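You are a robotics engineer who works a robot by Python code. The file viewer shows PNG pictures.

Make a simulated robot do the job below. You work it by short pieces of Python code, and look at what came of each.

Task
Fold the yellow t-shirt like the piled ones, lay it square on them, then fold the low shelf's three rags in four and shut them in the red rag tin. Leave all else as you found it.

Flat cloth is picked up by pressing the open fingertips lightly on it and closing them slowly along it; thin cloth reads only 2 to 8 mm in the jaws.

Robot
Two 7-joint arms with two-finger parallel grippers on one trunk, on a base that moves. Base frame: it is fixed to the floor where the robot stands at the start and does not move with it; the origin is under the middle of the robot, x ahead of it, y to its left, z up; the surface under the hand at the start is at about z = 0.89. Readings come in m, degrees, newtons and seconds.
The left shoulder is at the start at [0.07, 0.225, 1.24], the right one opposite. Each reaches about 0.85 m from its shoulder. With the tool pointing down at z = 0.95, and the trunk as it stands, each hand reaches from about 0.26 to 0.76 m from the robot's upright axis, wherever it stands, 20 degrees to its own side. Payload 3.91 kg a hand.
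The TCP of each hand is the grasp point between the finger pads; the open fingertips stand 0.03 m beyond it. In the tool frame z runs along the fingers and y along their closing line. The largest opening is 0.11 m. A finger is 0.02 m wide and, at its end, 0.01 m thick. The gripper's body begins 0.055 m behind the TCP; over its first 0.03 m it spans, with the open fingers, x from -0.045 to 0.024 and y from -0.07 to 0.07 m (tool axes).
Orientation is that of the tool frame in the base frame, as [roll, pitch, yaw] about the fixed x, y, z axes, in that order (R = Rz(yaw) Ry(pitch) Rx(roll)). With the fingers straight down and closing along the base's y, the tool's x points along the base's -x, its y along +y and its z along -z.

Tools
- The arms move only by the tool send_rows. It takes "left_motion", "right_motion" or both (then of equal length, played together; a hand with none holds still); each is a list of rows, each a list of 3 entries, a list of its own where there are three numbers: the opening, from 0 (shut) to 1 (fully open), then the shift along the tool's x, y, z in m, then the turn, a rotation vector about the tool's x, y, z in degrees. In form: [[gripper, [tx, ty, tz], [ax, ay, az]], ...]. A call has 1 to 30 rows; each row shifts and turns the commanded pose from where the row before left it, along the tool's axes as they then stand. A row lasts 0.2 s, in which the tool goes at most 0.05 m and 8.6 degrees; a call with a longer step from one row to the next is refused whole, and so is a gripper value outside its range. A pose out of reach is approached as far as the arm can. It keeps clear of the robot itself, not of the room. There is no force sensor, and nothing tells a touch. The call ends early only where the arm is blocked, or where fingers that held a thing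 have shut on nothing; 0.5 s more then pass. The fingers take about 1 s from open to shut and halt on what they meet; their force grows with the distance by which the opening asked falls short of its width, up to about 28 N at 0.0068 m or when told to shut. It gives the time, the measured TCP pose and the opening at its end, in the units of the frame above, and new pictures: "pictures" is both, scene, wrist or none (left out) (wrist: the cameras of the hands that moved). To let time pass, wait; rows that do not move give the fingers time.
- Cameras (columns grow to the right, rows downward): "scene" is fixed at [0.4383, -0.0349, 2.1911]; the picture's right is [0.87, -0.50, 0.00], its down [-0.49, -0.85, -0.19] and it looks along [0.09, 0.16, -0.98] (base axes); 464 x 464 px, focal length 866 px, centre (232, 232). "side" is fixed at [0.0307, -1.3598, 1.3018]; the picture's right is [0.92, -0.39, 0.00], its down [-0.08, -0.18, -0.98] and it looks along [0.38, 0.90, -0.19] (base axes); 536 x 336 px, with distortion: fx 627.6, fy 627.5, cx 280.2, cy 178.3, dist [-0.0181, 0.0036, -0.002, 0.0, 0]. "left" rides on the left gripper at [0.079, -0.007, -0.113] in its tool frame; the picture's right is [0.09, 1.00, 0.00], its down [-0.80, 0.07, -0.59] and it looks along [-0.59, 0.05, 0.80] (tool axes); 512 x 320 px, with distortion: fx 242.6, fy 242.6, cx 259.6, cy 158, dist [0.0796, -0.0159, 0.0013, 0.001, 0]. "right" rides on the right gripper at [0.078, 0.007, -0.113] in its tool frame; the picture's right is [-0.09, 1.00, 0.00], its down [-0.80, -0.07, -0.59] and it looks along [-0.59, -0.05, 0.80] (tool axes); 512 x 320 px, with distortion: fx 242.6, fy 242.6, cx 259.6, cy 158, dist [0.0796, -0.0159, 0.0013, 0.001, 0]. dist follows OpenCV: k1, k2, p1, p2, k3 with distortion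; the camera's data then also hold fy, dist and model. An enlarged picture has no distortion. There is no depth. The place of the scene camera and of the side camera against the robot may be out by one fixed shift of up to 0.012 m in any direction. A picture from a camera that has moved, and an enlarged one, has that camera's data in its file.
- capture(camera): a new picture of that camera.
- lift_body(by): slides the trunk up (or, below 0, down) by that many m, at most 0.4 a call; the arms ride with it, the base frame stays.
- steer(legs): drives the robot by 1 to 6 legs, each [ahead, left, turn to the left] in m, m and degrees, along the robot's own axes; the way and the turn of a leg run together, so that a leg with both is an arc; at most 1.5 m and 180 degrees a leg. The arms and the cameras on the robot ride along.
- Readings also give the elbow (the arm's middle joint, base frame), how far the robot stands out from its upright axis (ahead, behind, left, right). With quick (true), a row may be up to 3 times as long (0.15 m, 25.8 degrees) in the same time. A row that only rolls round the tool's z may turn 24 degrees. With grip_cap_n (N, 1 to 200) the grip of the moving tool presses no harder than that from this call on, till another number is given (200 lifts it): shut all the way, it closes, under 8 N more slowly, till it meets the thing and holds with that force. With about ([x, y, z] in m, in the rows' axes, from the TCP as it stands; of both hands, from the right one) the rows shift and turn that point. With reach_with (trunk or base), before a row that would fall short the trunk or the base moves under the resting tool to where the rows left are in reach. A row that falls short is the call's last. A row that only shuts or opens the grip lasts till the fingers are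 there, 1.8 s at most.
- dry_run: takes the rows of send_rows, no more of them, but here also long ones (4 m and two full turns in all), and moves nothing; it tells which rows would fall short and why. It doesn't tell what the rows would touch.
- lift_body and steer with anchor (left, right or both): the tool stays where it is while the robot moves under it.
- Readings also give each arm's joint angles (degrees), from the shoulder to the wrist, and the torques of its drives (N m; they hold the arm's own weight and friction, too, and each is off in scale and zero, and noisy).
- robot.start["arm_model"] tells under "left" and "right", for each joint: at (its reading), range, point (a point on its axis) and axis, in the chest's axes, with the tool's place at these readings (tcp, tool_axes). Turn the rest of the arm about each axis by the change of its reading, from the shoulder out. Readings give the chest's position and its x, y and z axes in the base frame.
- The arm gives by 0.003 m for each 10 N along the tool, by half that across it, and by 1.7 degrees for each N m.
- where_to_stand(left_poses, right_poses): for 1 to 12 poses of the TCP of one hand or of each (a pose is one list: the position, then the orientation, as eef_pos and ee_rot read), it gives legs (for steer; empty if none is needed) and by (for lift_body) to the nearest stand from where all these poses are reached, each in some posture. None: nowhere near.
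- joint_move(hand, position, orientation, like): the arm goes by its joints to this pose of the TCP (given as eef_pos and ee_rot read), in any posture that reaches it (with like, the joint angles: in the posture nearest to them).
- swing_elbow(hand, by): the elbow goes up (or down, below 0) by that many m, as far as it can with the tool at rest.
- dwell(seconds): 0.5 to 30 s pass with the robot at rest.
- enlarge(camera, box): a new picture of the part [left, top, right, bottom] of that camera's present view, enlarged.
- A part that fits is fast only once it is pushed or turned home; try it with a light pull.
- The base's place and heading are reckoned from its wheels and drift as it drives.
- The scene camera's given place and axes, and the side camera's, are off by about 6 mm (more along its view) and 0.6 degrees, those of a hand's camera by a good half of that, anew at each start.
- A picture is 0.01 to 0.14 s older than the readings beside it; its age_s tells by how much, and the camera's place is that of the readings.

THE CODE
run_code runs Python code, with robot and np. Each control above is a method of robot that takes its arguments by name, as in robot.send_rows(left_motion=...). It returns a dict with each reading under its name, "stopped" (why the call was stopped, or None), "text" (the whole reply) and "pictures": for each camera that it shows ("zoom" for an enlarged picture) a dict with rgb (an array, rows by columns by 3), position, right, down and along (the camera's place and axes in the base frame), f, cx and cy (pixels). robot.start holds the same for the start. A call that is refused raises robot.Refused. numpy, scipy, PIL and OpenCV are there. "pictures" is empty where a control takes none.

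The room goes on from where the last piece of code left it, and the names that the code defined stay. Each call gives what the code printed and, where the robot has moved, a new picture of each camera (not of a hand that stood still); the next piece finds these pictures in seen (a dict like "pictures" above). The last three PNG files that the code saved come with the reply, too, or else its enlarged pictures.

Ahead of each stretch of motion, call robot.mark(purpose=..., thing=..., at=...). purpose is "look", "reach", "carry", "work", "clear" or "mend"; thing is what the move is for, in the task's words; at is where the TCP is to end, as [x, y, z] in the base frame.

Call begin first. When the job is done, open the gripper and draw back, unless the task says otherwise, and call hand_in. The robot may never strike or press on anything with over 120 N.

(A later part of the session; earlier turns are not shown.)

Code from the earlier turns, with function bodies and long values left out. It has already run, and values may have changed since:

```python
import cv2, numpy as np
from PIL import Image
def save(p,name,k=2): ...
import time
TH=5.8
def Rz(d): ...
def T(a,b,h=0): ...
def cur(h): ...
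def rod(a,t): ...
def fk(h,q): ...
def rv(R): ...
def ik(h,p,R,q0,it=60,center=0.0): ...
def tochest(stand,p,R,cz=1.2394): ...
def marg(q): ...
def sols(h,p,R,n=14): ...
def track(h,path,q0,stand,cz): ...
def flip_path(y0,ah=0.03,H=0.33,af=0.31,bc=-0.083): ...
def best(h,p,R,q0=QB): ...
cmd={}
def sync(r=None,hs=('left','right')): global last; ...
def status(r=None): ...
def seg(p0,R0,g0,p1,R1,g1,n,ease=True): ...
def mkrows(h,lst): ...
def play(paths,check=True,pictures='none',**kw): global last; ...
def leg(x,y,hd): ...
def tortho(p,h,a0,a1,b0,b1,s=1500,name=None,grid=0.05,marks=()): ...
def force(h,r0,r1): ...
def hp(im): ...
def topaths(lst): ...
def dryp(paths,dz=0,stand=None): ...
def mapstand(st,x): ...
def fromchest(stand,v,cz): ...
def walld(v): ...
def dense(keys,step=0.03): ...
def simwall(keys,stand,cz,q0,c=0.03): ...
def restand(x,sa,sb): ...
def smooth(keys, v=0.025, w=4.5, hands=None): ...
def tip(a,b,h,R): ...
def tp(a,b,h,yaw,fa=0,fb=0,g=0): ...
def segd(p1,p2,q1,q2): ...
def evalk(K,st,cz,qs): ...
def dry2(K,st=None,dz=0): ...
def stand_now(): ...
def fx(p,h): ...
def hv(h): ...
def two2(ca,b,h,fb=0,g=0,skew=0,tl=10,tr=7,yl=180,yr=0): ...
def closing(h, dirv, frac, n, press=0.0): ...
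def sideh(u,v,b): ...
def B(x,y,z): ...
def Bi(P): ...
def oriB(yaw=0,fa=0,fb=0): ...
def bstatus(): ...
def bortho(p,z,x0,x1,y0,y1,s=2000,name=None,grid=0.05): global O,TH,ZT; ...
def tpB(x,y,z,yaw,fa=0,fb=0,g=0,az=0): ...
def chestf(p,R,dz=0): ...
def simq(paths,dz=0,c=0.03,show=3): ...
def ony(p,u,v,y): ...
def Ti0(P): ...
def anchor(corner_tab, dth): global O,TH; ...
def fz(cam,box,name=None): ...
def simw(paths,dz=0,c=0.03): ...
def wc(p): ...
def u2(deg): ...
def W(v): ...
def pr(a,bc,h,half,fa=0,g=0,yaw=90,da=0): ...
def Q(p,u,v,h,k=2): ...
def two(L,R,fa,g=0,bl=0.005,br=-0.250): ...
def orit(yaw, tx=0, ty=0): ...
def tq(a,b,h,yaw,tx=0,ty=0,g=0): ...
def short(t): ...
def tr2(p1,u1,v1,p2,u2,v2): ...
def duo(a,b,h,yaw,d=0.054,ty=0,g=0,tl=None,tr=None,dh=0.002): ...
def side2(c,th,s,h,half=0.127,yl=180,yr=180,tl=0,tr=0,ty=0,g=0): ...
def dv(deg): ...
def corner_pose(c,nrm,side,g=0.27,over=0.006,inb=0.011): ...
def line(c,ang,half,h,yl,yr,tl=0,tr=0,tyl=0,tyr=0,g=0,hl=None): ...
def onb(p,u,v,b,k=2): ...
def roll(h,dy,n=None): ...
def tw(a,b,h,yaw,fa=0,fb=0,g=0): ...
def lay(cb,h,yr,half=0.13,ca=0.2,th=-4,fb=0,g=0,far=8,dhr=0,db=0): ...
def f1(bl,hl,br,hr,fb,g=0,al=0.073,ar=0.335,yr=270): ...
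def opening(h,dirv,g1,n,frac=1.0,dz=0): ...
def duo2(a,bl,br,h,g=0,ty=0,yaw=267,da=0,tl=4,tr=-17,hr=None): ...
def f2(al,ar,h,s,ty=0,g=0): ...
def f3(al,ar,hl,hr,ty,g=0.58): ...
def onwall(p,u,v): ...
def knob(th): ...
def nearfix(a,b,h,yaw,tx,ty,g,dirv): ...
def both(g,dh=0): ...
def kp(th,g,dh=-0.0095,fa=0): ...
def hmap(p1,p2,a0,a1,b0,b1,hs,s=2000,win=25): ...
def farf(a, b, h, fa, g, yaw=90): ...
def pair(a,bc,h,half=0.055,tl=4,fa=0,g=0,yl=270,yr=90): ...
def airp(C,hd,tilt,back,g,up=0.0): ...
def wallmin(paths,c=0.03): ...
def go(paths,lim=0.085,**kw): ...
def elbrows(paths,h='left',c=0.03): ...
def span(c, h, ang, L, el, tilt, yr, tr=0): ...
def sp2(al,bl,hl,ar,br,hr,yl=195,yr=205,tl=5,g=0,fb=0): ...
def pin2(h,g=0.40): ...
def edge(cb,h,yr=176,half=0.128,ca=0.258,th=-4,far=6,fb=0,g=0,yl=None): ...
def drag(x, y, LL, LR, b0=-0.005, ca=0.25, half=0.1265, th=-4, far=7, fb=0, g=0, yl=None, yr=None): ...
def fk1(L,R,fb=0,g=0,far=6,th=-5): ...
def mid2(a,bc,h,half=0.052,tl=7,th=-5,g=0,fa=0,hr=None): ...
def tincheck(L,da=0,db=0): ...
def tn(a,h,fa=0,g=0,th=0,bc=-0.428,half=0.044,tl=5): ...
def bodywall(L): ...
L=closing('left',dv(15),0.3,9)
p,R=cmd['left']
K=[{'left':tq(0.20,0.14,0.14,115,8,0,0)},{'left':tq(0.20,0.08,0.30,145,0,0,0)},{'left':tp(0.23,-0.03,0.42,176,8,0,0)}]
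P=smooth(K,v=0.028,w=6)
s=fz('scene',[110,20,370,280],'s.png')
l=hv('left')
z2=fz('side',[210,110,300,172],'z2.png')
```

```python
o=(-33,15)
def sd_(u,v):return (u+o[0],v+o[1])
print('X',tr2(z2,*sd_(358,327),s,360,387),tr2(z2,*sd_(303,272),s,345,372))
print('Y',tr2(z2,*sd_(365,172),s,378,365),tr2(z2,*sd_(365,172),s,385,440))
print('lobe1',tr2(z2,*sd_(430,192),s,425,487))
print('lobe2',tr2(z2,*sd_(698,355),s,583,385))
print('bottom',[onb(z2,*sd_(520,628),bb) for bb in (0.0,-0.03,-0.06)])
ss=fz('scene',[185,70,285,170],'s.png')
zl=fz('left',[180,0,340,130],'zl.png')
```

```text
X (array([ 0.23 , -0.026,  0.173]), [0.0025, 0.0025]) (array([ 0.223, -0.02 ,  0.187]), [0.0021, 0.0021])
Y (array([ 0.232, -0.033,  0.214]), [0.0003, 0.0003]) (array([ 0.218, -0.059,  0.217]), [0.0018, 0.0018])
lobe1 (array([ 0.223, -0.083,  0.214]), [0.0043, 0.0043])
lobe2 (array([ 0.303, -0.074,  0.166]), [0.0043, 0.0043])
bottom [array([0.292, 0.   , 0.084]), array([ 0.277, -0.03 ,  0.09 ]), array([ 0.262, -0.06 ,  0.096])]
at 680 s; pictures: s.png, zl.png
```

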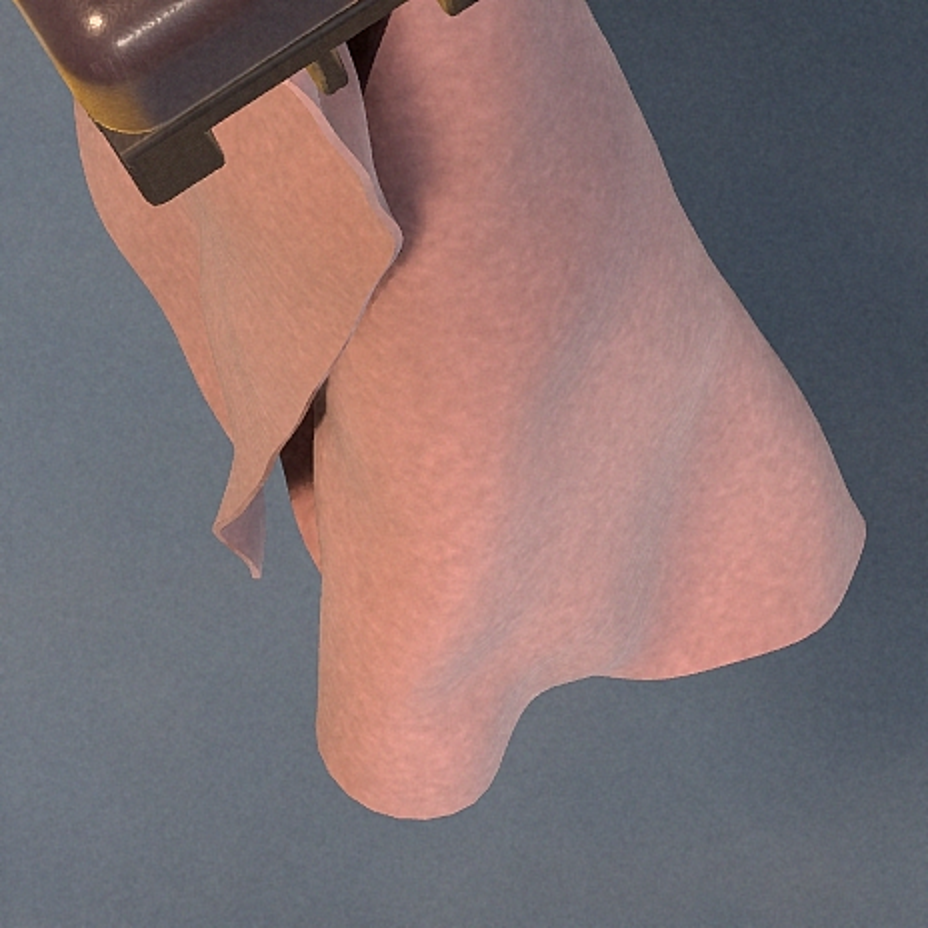

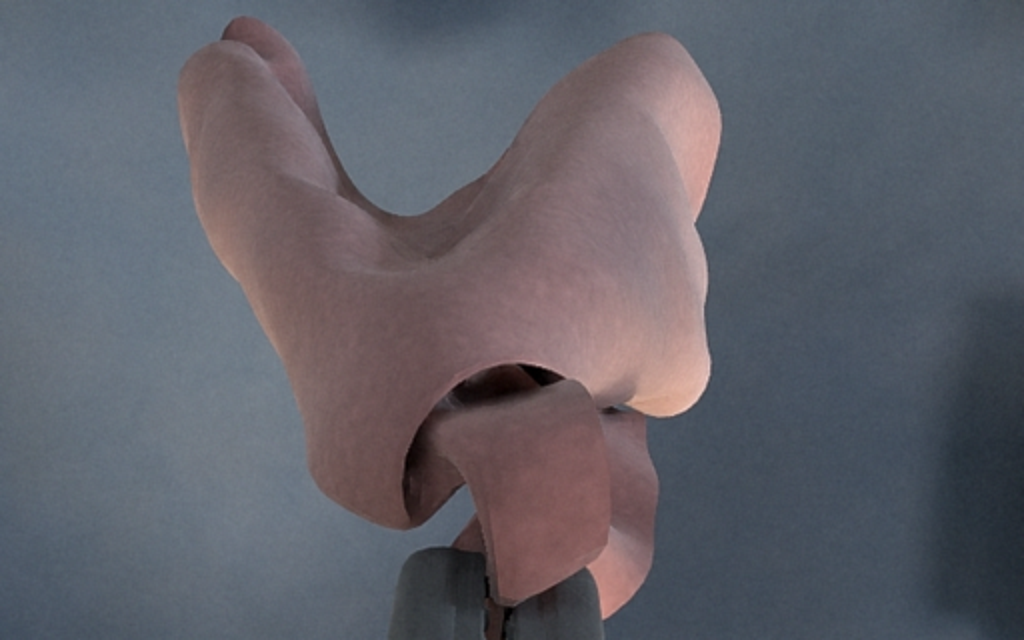

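```python
def airq(C,hd,tilt,back,g,up=0.0):
    R=orit(hd,tilt,0);return (tip(C[0],C[1],C[2]+up,R)-R[:,2]*back,R,g)
Xr=np.array([0.0,0.004,-0.247])
for hd in (60,80,100,120):
  for tilt in (60,75):
    phi=hd+25;yl=phi+86
    Xc=np.array([0.27,-0.06,0.185])
    lp=tp(0.27,-0.06,0.43,yl,8)
    K=[{'left':lp,'right':airq(Xc,hd,tilt,0.07,0.45)},{'left':lp,'right':airq(Xc,hd,tilt,-0.015,0.45)}]
    print(hd,tilt,short(dry2(K))[:200]);simw(smooth(K,v=0.03,w=6))
```

```text
60 60 every row is in reach
left err 0.000 marg 13 elbow-wall 0.196 wrist-wall 0.260 cam-wall 0.213 [ 143.   14. -118.  101.  -63.   40.  -28.]
right err 0.000 marg 9 elbow-wall 0.530 wrist-wall 0.247 cam-wall 0.282 [  64.   47. -108.  118.   10.  -33.   68.]
60 75 every row is in reach
left err 0.000 marg 13 elbow-wall 0.196 wrist-wall 0.260 cam-wall 0.213 [ 143.   14. -118.  101.  -63.   40.  -28.]
right err 0.000 marg 14 elbow-wall 0.529 wrist-wall 0.247 cam-wall 0.282 [  51.   46. -108.  112.   33.  -19.   51.]
80 60 every row is in reach
left err 0.000 marg 13 elbow-wall 0.196 wrist-wall 0.260 cam-wall 0.192 [ 142.   14. -117.  101.  -65.   40.   -9.]
right err 0.000 marg 19 elbow-wall 0.528 wrist-wall 0.245 cam-wall 0.280 [  68.   50. -106.  112.   -4.   -8.   65.]
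80 75 every row is in reach
left err 0.000 marg 13 elbow-wall 0.196 wrist-wall 0.260 cam-wall 0.192 [ 142.   14. -117.  101.  -64.   40.   -9.]
right err 0.000 marg 22 elbow-wall 0.528 wrist-wall 0.245 cam-wall 0.279 [  57.   50. -104.  107.   14.    4.   56.]
100 60 every row is in reach
left err 0.000 marg 13 elbow-wall 0.196 wrist-wall 0.260 cam-wall 0.176 [ 141.   14. -116.  100.  -66.   39.   11.]
right err 0.000 marg 22 elbow-wall 0.526 wrist-wall 0.243 cam-wall 0.276 [  70.   47. -102.  101.  -17.   16.   57.]
100 75 every row is in reach
left err 0.000 marg 13 elbow-wall 0.196 wrist-wall 0.260 cam-wall 0.176 [ 142.   14. -116.  100.  -65.   39.   11.]
right err 0.000 marg 22 elbow-wall 0.525 wrist-wall 0.242 cam-wall 0.275 [ 59.  47. -97.  96.  -5.  28.  52.]
120 60 every row is in reach
left err 0.000 marg 13 elbow-wall 0.197 wrist-wall 0.260 cam-wall 0.171 [ 141.   15. -115.  100.  -67.   39.   30.]
right err 0.000 marg 21 elbow-wall 0.523 wrist-wall 0.240 cam-wall 0.272 [  73.   38. -100.   86.  -32.   37.   42.]
120 75 every row is in reach
left err 0.000 marg 13 elbow-wall 0.196 wrist-wall 0.260 cam-wall 0.171 [ 141.   14. -116.  100.  -66.   39.   31.]
right err 0.000 marg 22 elbow-wall 0.521 wrist-wall 0.239 cam-wall 0.271 [ 63.  37. -93.  79. -28.  50.  37.]
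at 680 s; pictures: scene, side
```

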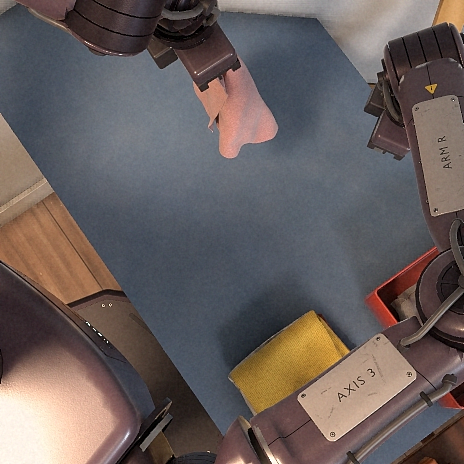

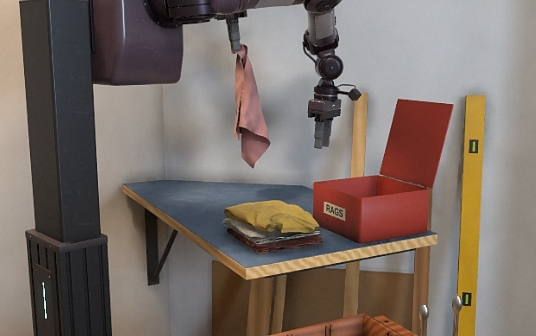

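```python
Xc=np.array([0.25,-0.04,0.185])
robot.mark(purpose='reach',thing='pink rag',at=T(*Xc).round(3).tolist())
K=[{'left':tp(0.24,-0.035,0.425,192,8),'right':tq(0.34,-0.18,0.18,110,30,0,0.4)},{'left':tp(0.25,-0.04,0.43,208,8),'right':airq(Xc,92,72,0.09,0.42,-0.012)}]
print(short(dry2(K)))
P=smooth(K,v=0.024,w=6);simw(P)
print(go(P));status()
time.sleep(2)
r=hv('right');save(r,'r.png')
z2=fz('side',[220,110,310,172],'z2.png')
ss=fz('scene',[200,70,320,190],'s.png')
```

```text
every row is in reach
left err 0.000 marg 13 elbow-wall 0.195 wrist-wall 0.258 cam-wall 0.176 [ 143.   20. -116.  106.  -67.   38.    8.]
right err 0.000 marg 22 elbow-wall 0.528 wrist-wall 0.245 cam-wall 0.279 [  63.   65. -104.  112.    0.   21.   53.]
True
t 684.3 stopped None base [0.2124, 0.0741, 19.0] chest z 1.4168
  left tab [ 0.246 -0.039  0.46 ] rot [176.4, -7.1, 31.2] gap 0.002 lag [-0.   0.7 -0. ] q [ 142   20 -114  106  -69   38    7] elb [0.351, 0.451, 1.639]
  right tab [ 0.253 -0.153  0.211] rot [179.9, 71.7, -84.8] gap 0.0456 lag [-0.8  1.   0.7] q [  64   66 -105  113    0   21   54] elb [0.556, -0.325, 1.35]
at 685 s; pictures: scene, right, left, side, r.png, z2.png, s.png
```

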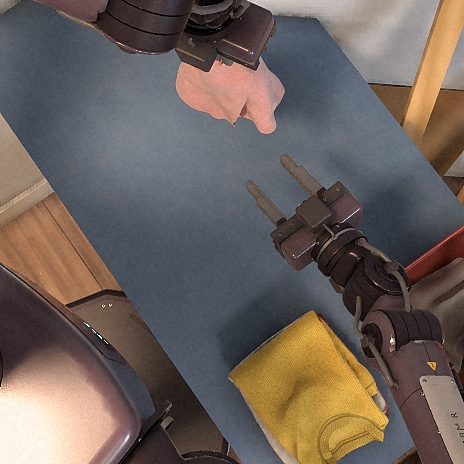

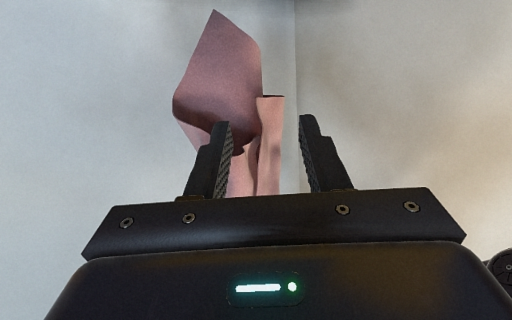

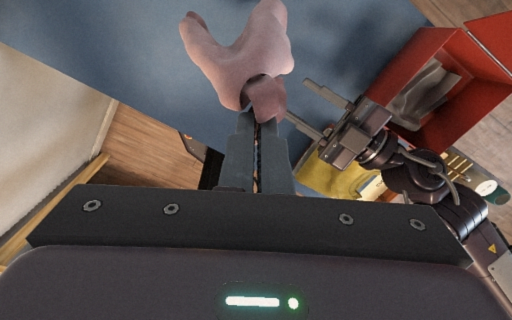

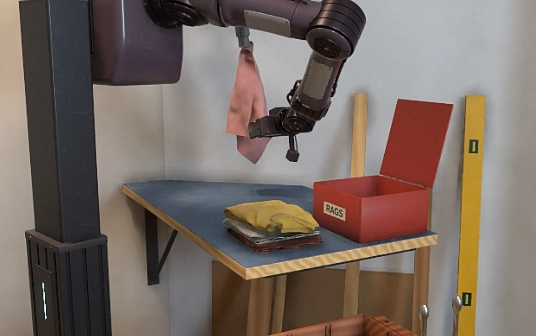

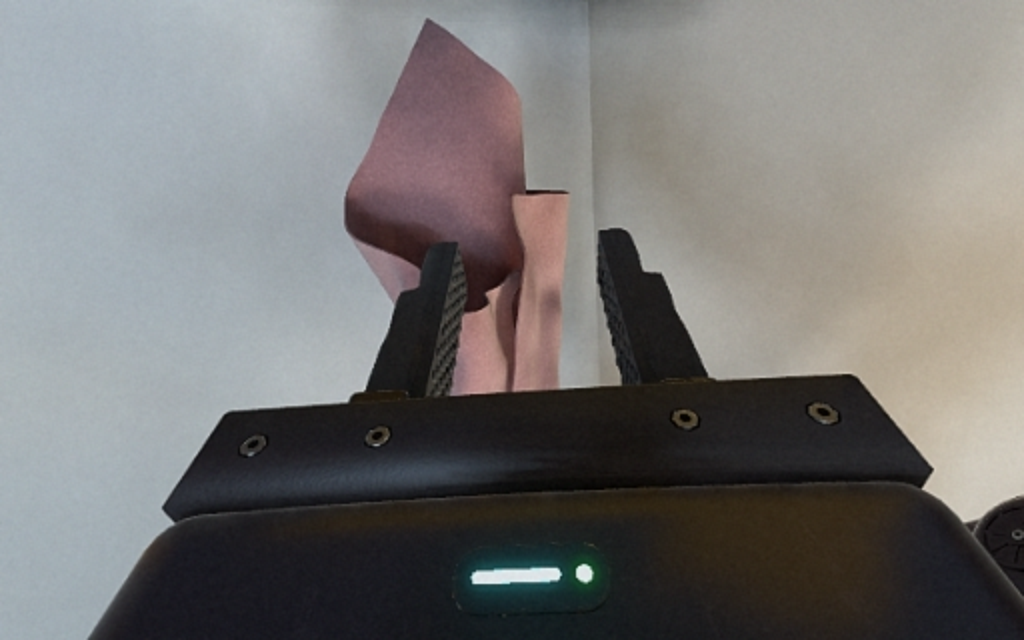

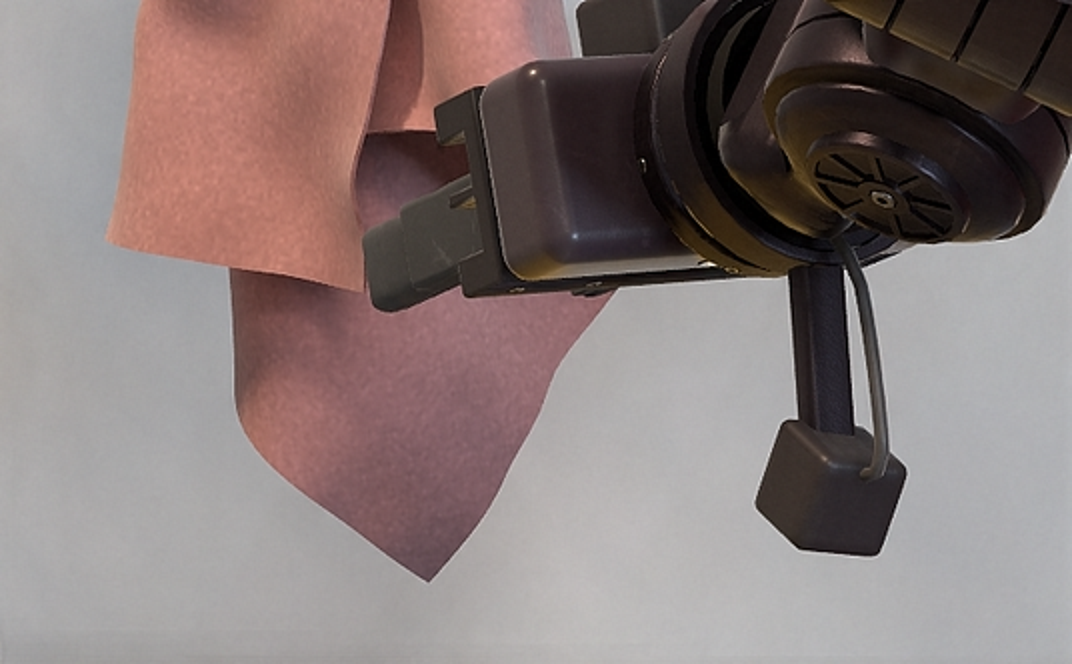

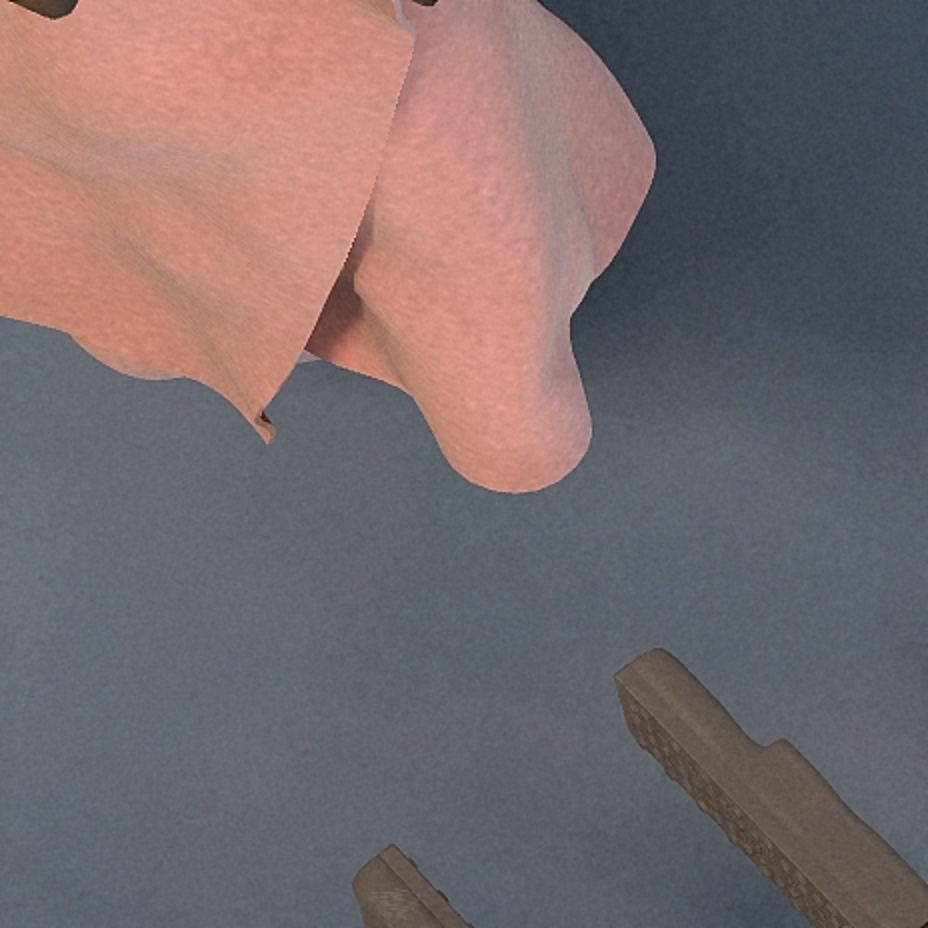

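```python
X,e=tr2(r,513,195,ss,270,443);print(X,e,tr2(r,513,195,z2,*sd_(363,291)))
print('far end of flap',tr2(r,568,193,z2,*sd_(106,240)))
p,R=cmd['right'];loc=R.T@(T(*X)-p);print('tool frame',loc.round(4))
print('lobe1',tr2(r,450,310,ss,520,490))
```

```text
[ 0.256 -0.045  0.183] [0.0018, 0.0018] (array([ 0.257, -0.043,  0.183]), [0.0004, 0.0004])
far end of flap (array([0.222, 0.042, 0.19 ]), [0.0012, 0.0012])
tool frame [-0.008 -0.005  0.112]
lobe1 (array([ 0.281, -0.087,  0.224]), [0.0061, 0.0061])
at 685 s; pictures: none, as the robot has not moved
```

```python
Xc=np.array([0.2555,-0.044,0.1925])
R=orit(97,76,0);end=(tip(*Xc,R)+R[:,2]*0.019,R,0.32)
pre=(end[0]-dv(97)*0.06+np.array([0,0,0.002]),R,0.34)
P=smooth([{'right':pre},{'right':end}],v=0.015,w=4)
print(go(P));status()
r=hv('right');save(r,'r0.png')
print(play({'right':[(end[0],R,g) for g in (0.2,0.1,0)]}));status()
r=hv('right');save(r,'r.png')
ss=fz('scene',[200,70,320,190],'s.png')
```

```text
True
t 687.4 stopped None base [0.2124, 0.0741, 19.0] chest z 1.4158
  left tab [ 0.246 -0.039  0.46 ] rot [176.4, -7.1, 31.2] gap 0.002 lag [ 0.2  1.3 -0.1] q [ 142   20 -114  106  -69   38    7] elb [0.351, 0.45, 1.638]
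  right tab [ 0.256 -0.053  0.195] rot [179.8, 75.9, -80.0] gap 0.0367 lag [-0.6  1.8  0.2] q [  62   46 -103  100    3   21   56] elb [0.6, -0.243, 1.306]
True
t 689.0 stopped None base [0.2124, 0.0741, 19.0] chest z 1.4158
  left tab [ 0.246 -0.039  0.46 ] rot [176.4, -7.1, 31.2] gap 0.002 lag [ 0.2  1.3 -0.2] q [ 142   20 -114  106  -69   38    7] elb [0.351, 0.45, 1.638]
  right tab [ 0.256 -0.053  0.195] rot [179.0, 76.0, -80.9] gap 0.002 lag [-0.9  1.7  0.1] q [  62   46 -103  100    3   21   56] elb [0.6, -0.243, 1.306]
at 689 s; pictures: scene, right, side, r0.png, r.png, s.png
```

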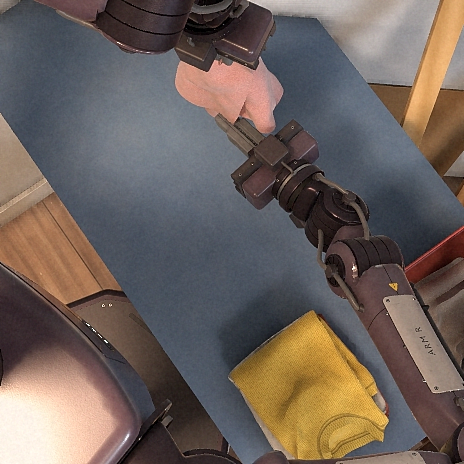

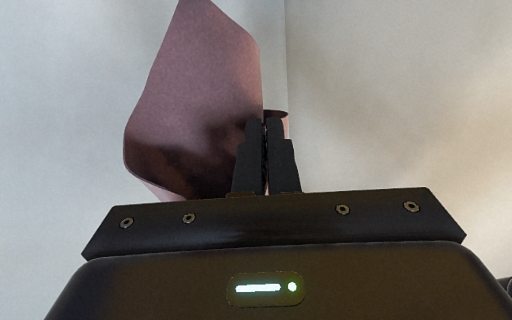

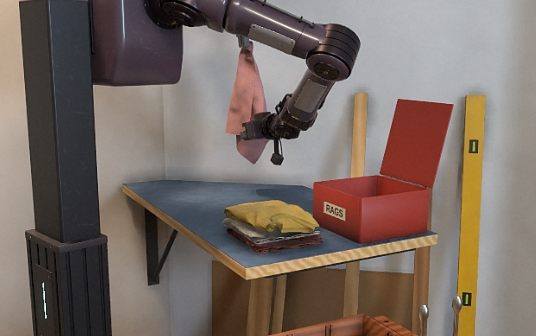

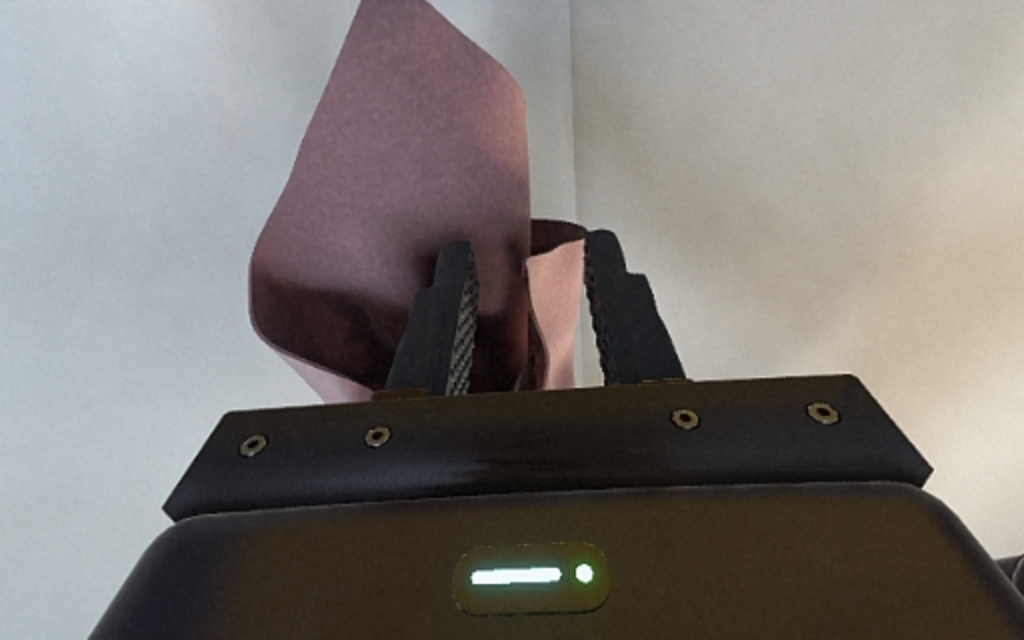

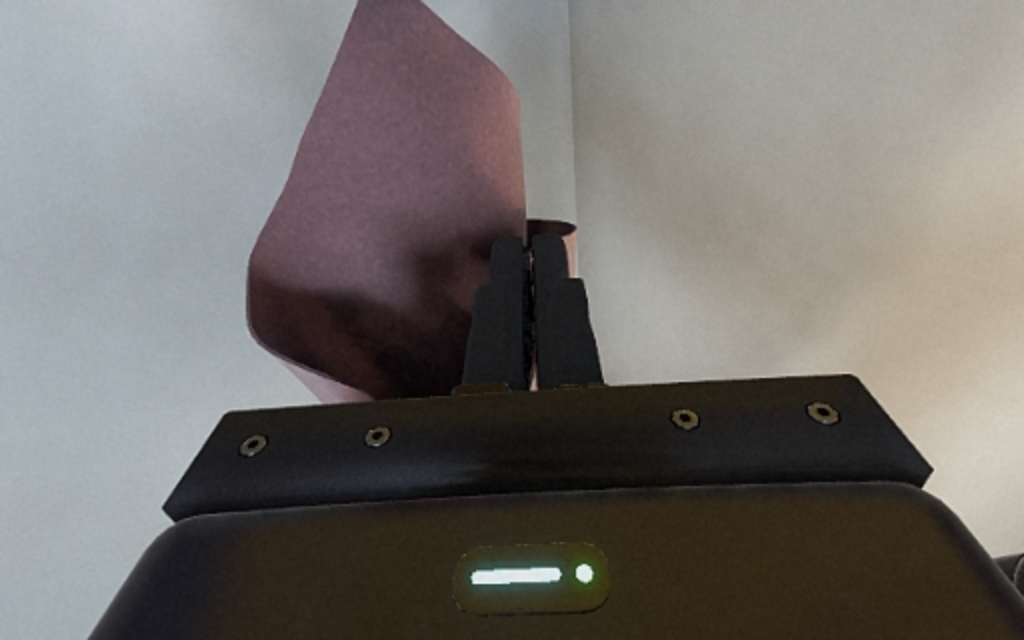

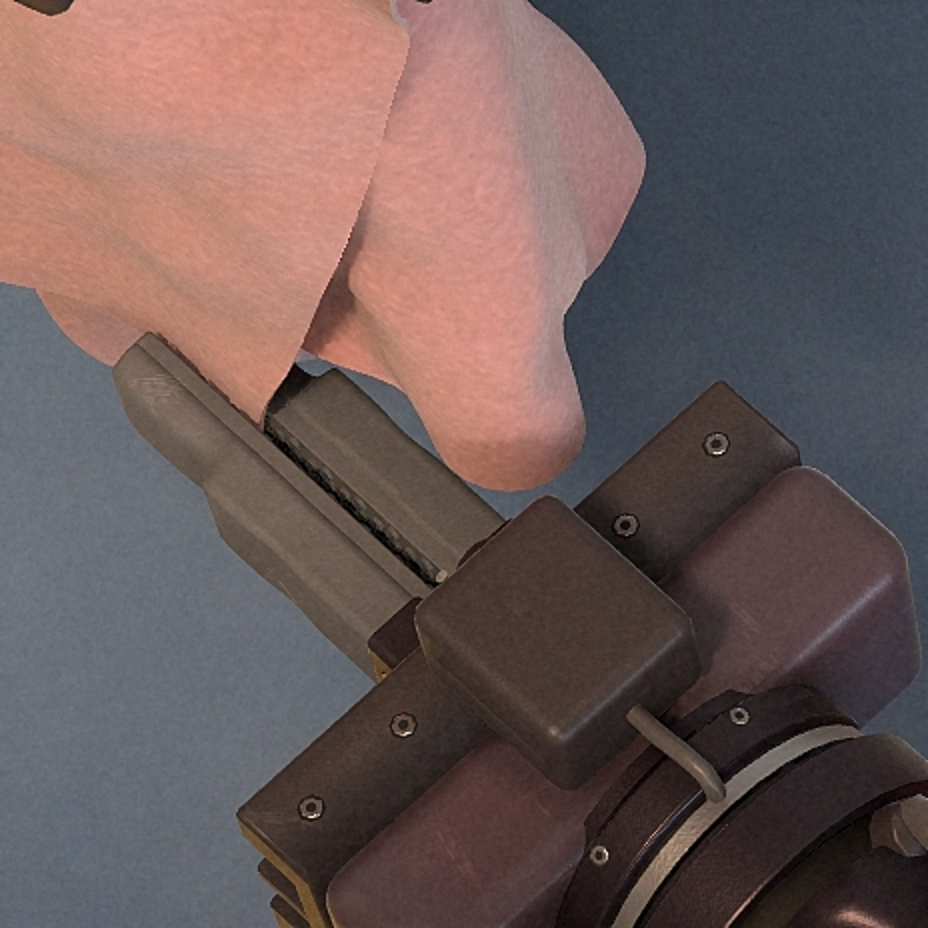

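```python
def span2(c,h,ang,L,el,yl,tl,tr,yr=None):
    u=np.array([np.cos(np.radians(ang))*np.cos(np.radians(el)),np.sin(np.radians(ang))*np.cos(np.radians(el)),np.sin(np.radians(el))])
    C=np.array([c[0],c[1],h]);A=C-u*L/2;B_=C+u*L/2
    return {'left':tq(A[0],A[1],A[2],yl,tl,0,0),'right':tq(B_[0],B_[1],B_[2],ang-180 if yr is None else yr,tr,0,0)}
K=[span2((0.26,-0.08),0.305,283,0.235,-52,245,0,52),span2((0.265,-0.06),0.30,315,0.235,-20,305,0,20),span2((0.262,-0.01),0.31,356,0.24,0,356,0,-5)]
print(short(dry2(K)))
P=smooth(K,v=0.024,w=7);simw(P);print(elbrows(P),[bodywall(P[h]) for h in P])
```

```text
every row is in reach
left err 0.000 marg 9 elbow-wall 0.146 wrist-wall 0.228 cam-wall 0.139 [ 131.   34. -116.  129.  -68.   25.  162.]
right err 0.000 marg 12 elbow-wall 0.458 wrist-wall 0.152 cam-wall 0.099 [ 119.  -11. -130.   60.  -64.   41.    1.]
[0.217, 0.217, 0.216, 0.215, 0.214, 0.212, 0.208, 0.202, 0.195, 0.188, 0.18, 0.173, 0.167, 0.161, 0.157, 0.154, 0.151, 0.149, 0.148, 0.147, 0.146, 0.146, 0.147] [np.float64(0.127), np.float64(0.075)]
at 689 s; pictures: scene, side
```

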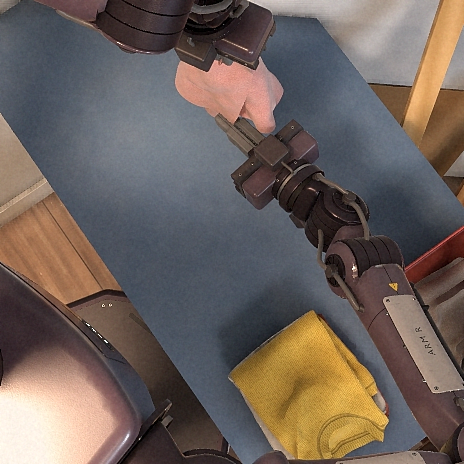

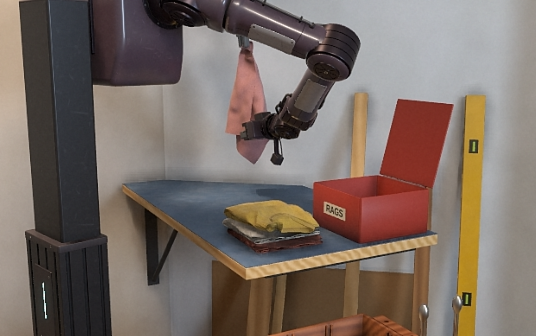

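```python
robot.mark(purpose='work',thing='pink rag',at=T(0.38,-0.02,0.34).round(3).tolist())
K=[span2((0.26,-0.08),0.305,283,0.235,-52,245,0,52),span2((0.265,-0.06),0.30,315,0.235,-20,300,0,20),span2((0.262,-0.01),0.31,356,0.242,0,344,0,-3)]
P=smooth(K,v=0.024,w=7)
print(go(P));status()
time.sleep(1.5)
z=fz('side',[170,60,350,205],'z.png')
z1=fz('side',[180,78,240,116],'z1.png')
l=hv('left');save(l,'l.png')
```

```text
True
t 694.0 stopped None base [0.2124, 0.0741, 19.0] chest z 1.4171
  left tab [0.141 0.001 0.339] rot [-179.8, 0.2, 167.0] gap 0.002 lag [ 0.1  2.9 -0.6] q [ 127   36 -112  129  -72   23  150] elb [0.349, 0.529, 1.5639]
  right tab [ 0.38  -0.015  0.341] rot [179.9, -3.4, -0.7] gap 0.002 lag [-1.3  3.5  0.6] q [ 118  -10 -129   58  -66   42   -1] elb [0.578, 0.037, 1.543]
at 696 s; pictures: scene, right, left, side, z.png, z1.png, l.png
```

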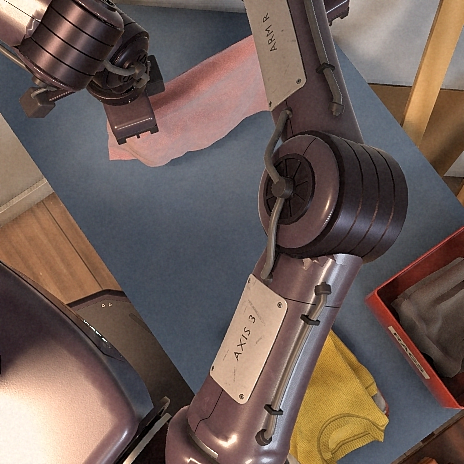

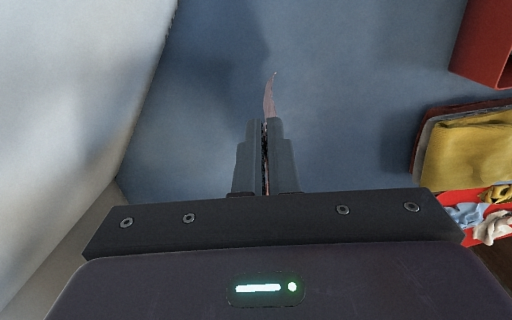

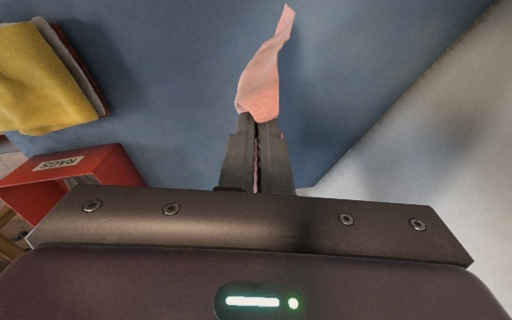

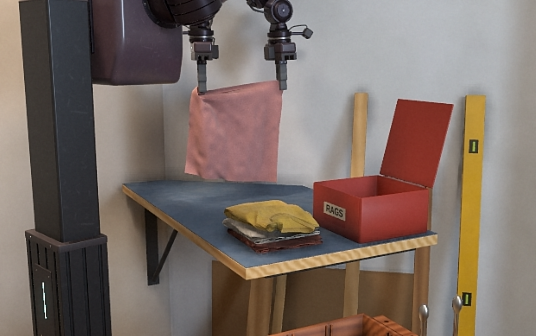

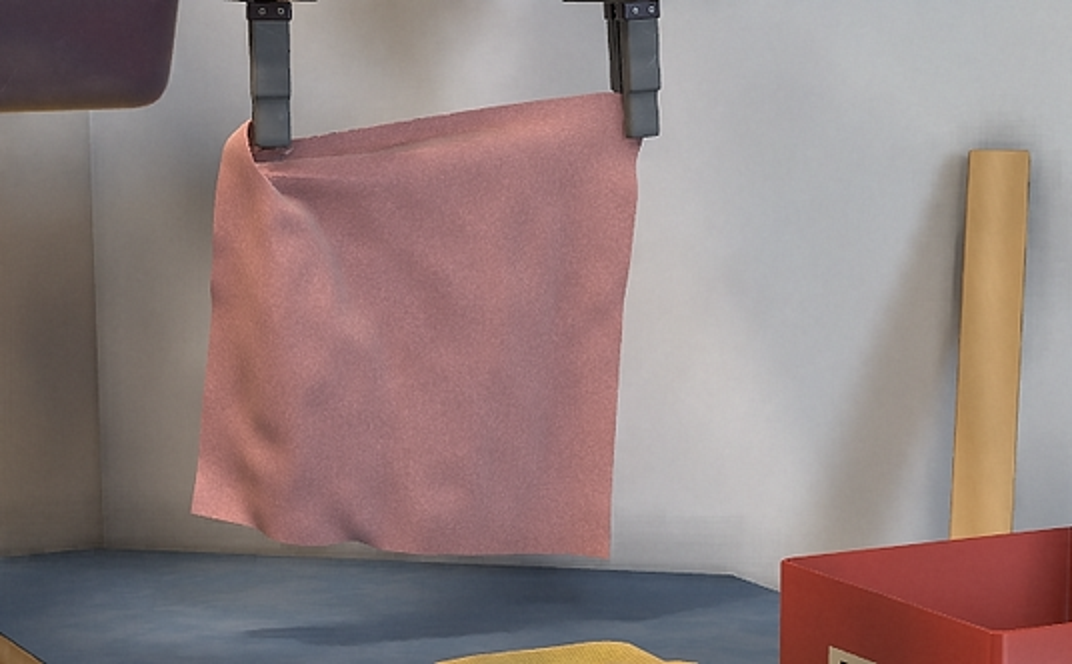

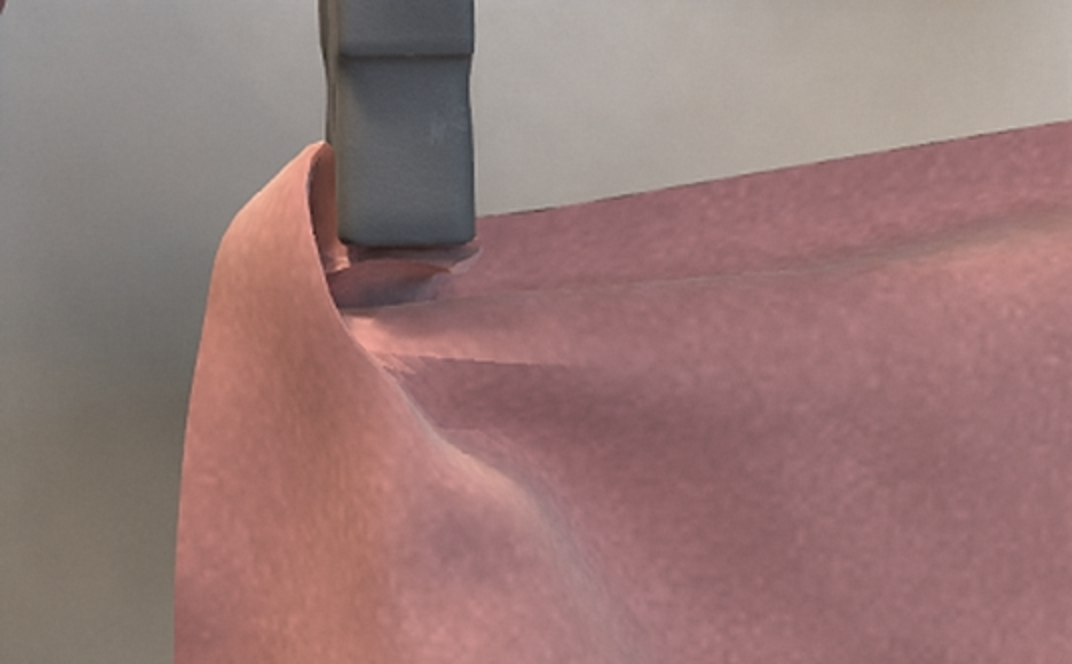

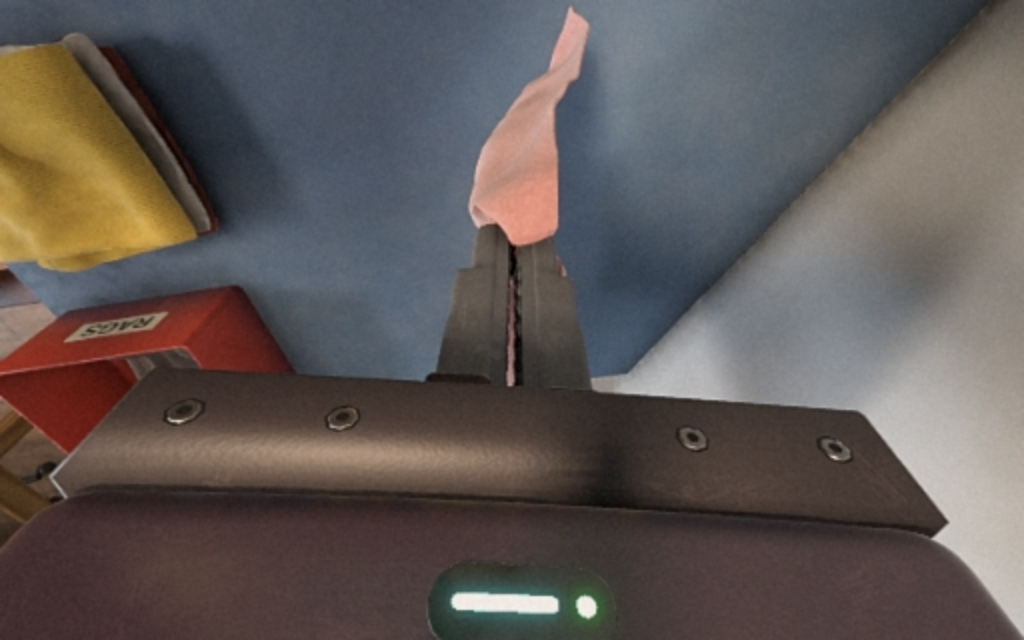

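```python
print('tipL',onb(z,272,148,0.001),'tipR',onb(z,642,137,-0.016))
print('near corner',onb(z,192,513,0.0),'far corner',onb(z,610,557,-0.018),'mid',onb(z,400,552,-0.008),'top edge at right',onb(z,615,93,-0.016))
print(tr2(l,570,8,z,192-11,513+4))
r=hv('right');print(tr2(r,551,145,z,610-11,557+4))
```

```text
tipL [0.149 0.001 0.311] tipR [ 0.391 -0.016  0.312]
near corner [0.092 0.    0.096] far corner [ 0.367 -0.018  0.045] mid [ 0.224 -0.008  0.06 ] top edge at right [ 0.372 -0.016  0.34 ]
(array([0.1  , 0.043, 0.085]), [0.0001, 0.0001])
(array([ 0.353, -0.03 ,  0.046]), [0.0004, 0.0004])
at 697 s; pictures: none, as the robot has not moved
```

```python
LL,LR=0.232,0.265
def dg(x,y,yl=338,far=3,fb=0,b0=-0.225):return drag(-x,y,LL,LR,b0=b0,ca=0.25,half=0.12,th=-2,far=far,fb=fb,yl=yl,yr=178)
K=[span2((0.252,-0.12),0.305,357,0.24,5,340,0,-3),dg(-0.02,1.07,334),dg(0.16,0.93,336),dg(0.43,0.745,340,4),dg(0.70,0.51,344,7,6),dg(0.92,0.30,346,9,10)]
print(short(dry2(K)))
P=smooth(K,v=0.022);simw(P);print([bodywall(P[h]) for h in P],[tincheck(P[h]) for h in P])
```

```text
every row is in reach
left err 0.000 marg 3 elbow-wall 0.145 wrist-wall 0.298 cam-wall 0.337 [  94.   14. -129.  110.  -63.  -11.  154.]
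right err 0.000 marg 14 elbow-wall 0.439 wrist-wall 0.145 cam-wall 0.102 [  86.   -7. -124.   53.  -48.    9.   -5.]
[np.float64(0.213), np.float64(0.071)] [np.float64(0.1973), np.float64(0.0536)]
at 697 s; pictures: scene, side
```

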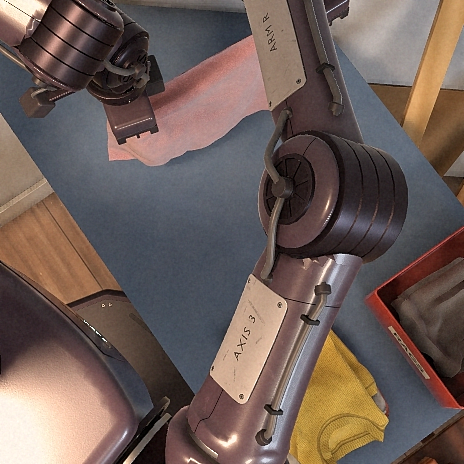

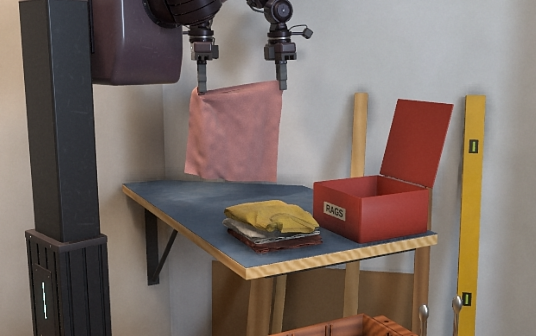

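```python
K=[span2((0.255,-0.12),0.305,357,0.24,5,336,0,-3),dg(-0.02,1.10,328)]
print(go(smooth(K,v=0.024)))
time.sleep(0.8)
z=fz('side',[190,80,370,225],'z.png')
K=[dg(0.0,1.0,328),dg(0.16,0.92,331),dg(0.43,0.745,337,4),dg(0.70,0.51,342,7,6),dg(0.92,0.30,345,9,10)]
print(go(smooth(K,v=0.02)));status()
time.sleep(0.5)
s=wc(robot.capture(camera='scene')['pictures']['scene']);tortho(s,0.003,0.0,0.48,-0.32,0.12,s=2000,name='o.png')
l=hv('left');r=hv('right')
a1=tortho(l,0.003,0.03,0.45,-0.28,0.08,s=1700,grid=0.05);a2=tortho(r,0.003,0.03,0.45,-0.28,0.08,s=1700,grid=0.05)
Image.fromarray(np.hstack([a1,a2])).save('o2.png')
```

```text
True
True
t 706.5 stopped None base [0.2124, 0.0741, 19.0] chest z 1.4167
  left tab [ 0.138 -0.013  0.099] rot [170.6, -2.7, 168.6] gap 0.002 lag [ 0.6 -0.4 -0.3] q [  91   16 -125  110  -66  -13  152] elb [0.46, 0.468, 1.409]
  right tab [0.374 0.01  0.109] rot [-170.0, -9.0, 1.1] gap 0.002 lag [0.  0.6 0. ] q [  88   -7 -126   55  -48    9   -3] elb [0.613, 0.031, 1.393]
at 706 s; pictures: scene, right, left, side, z.png, o.png, o2.png
```

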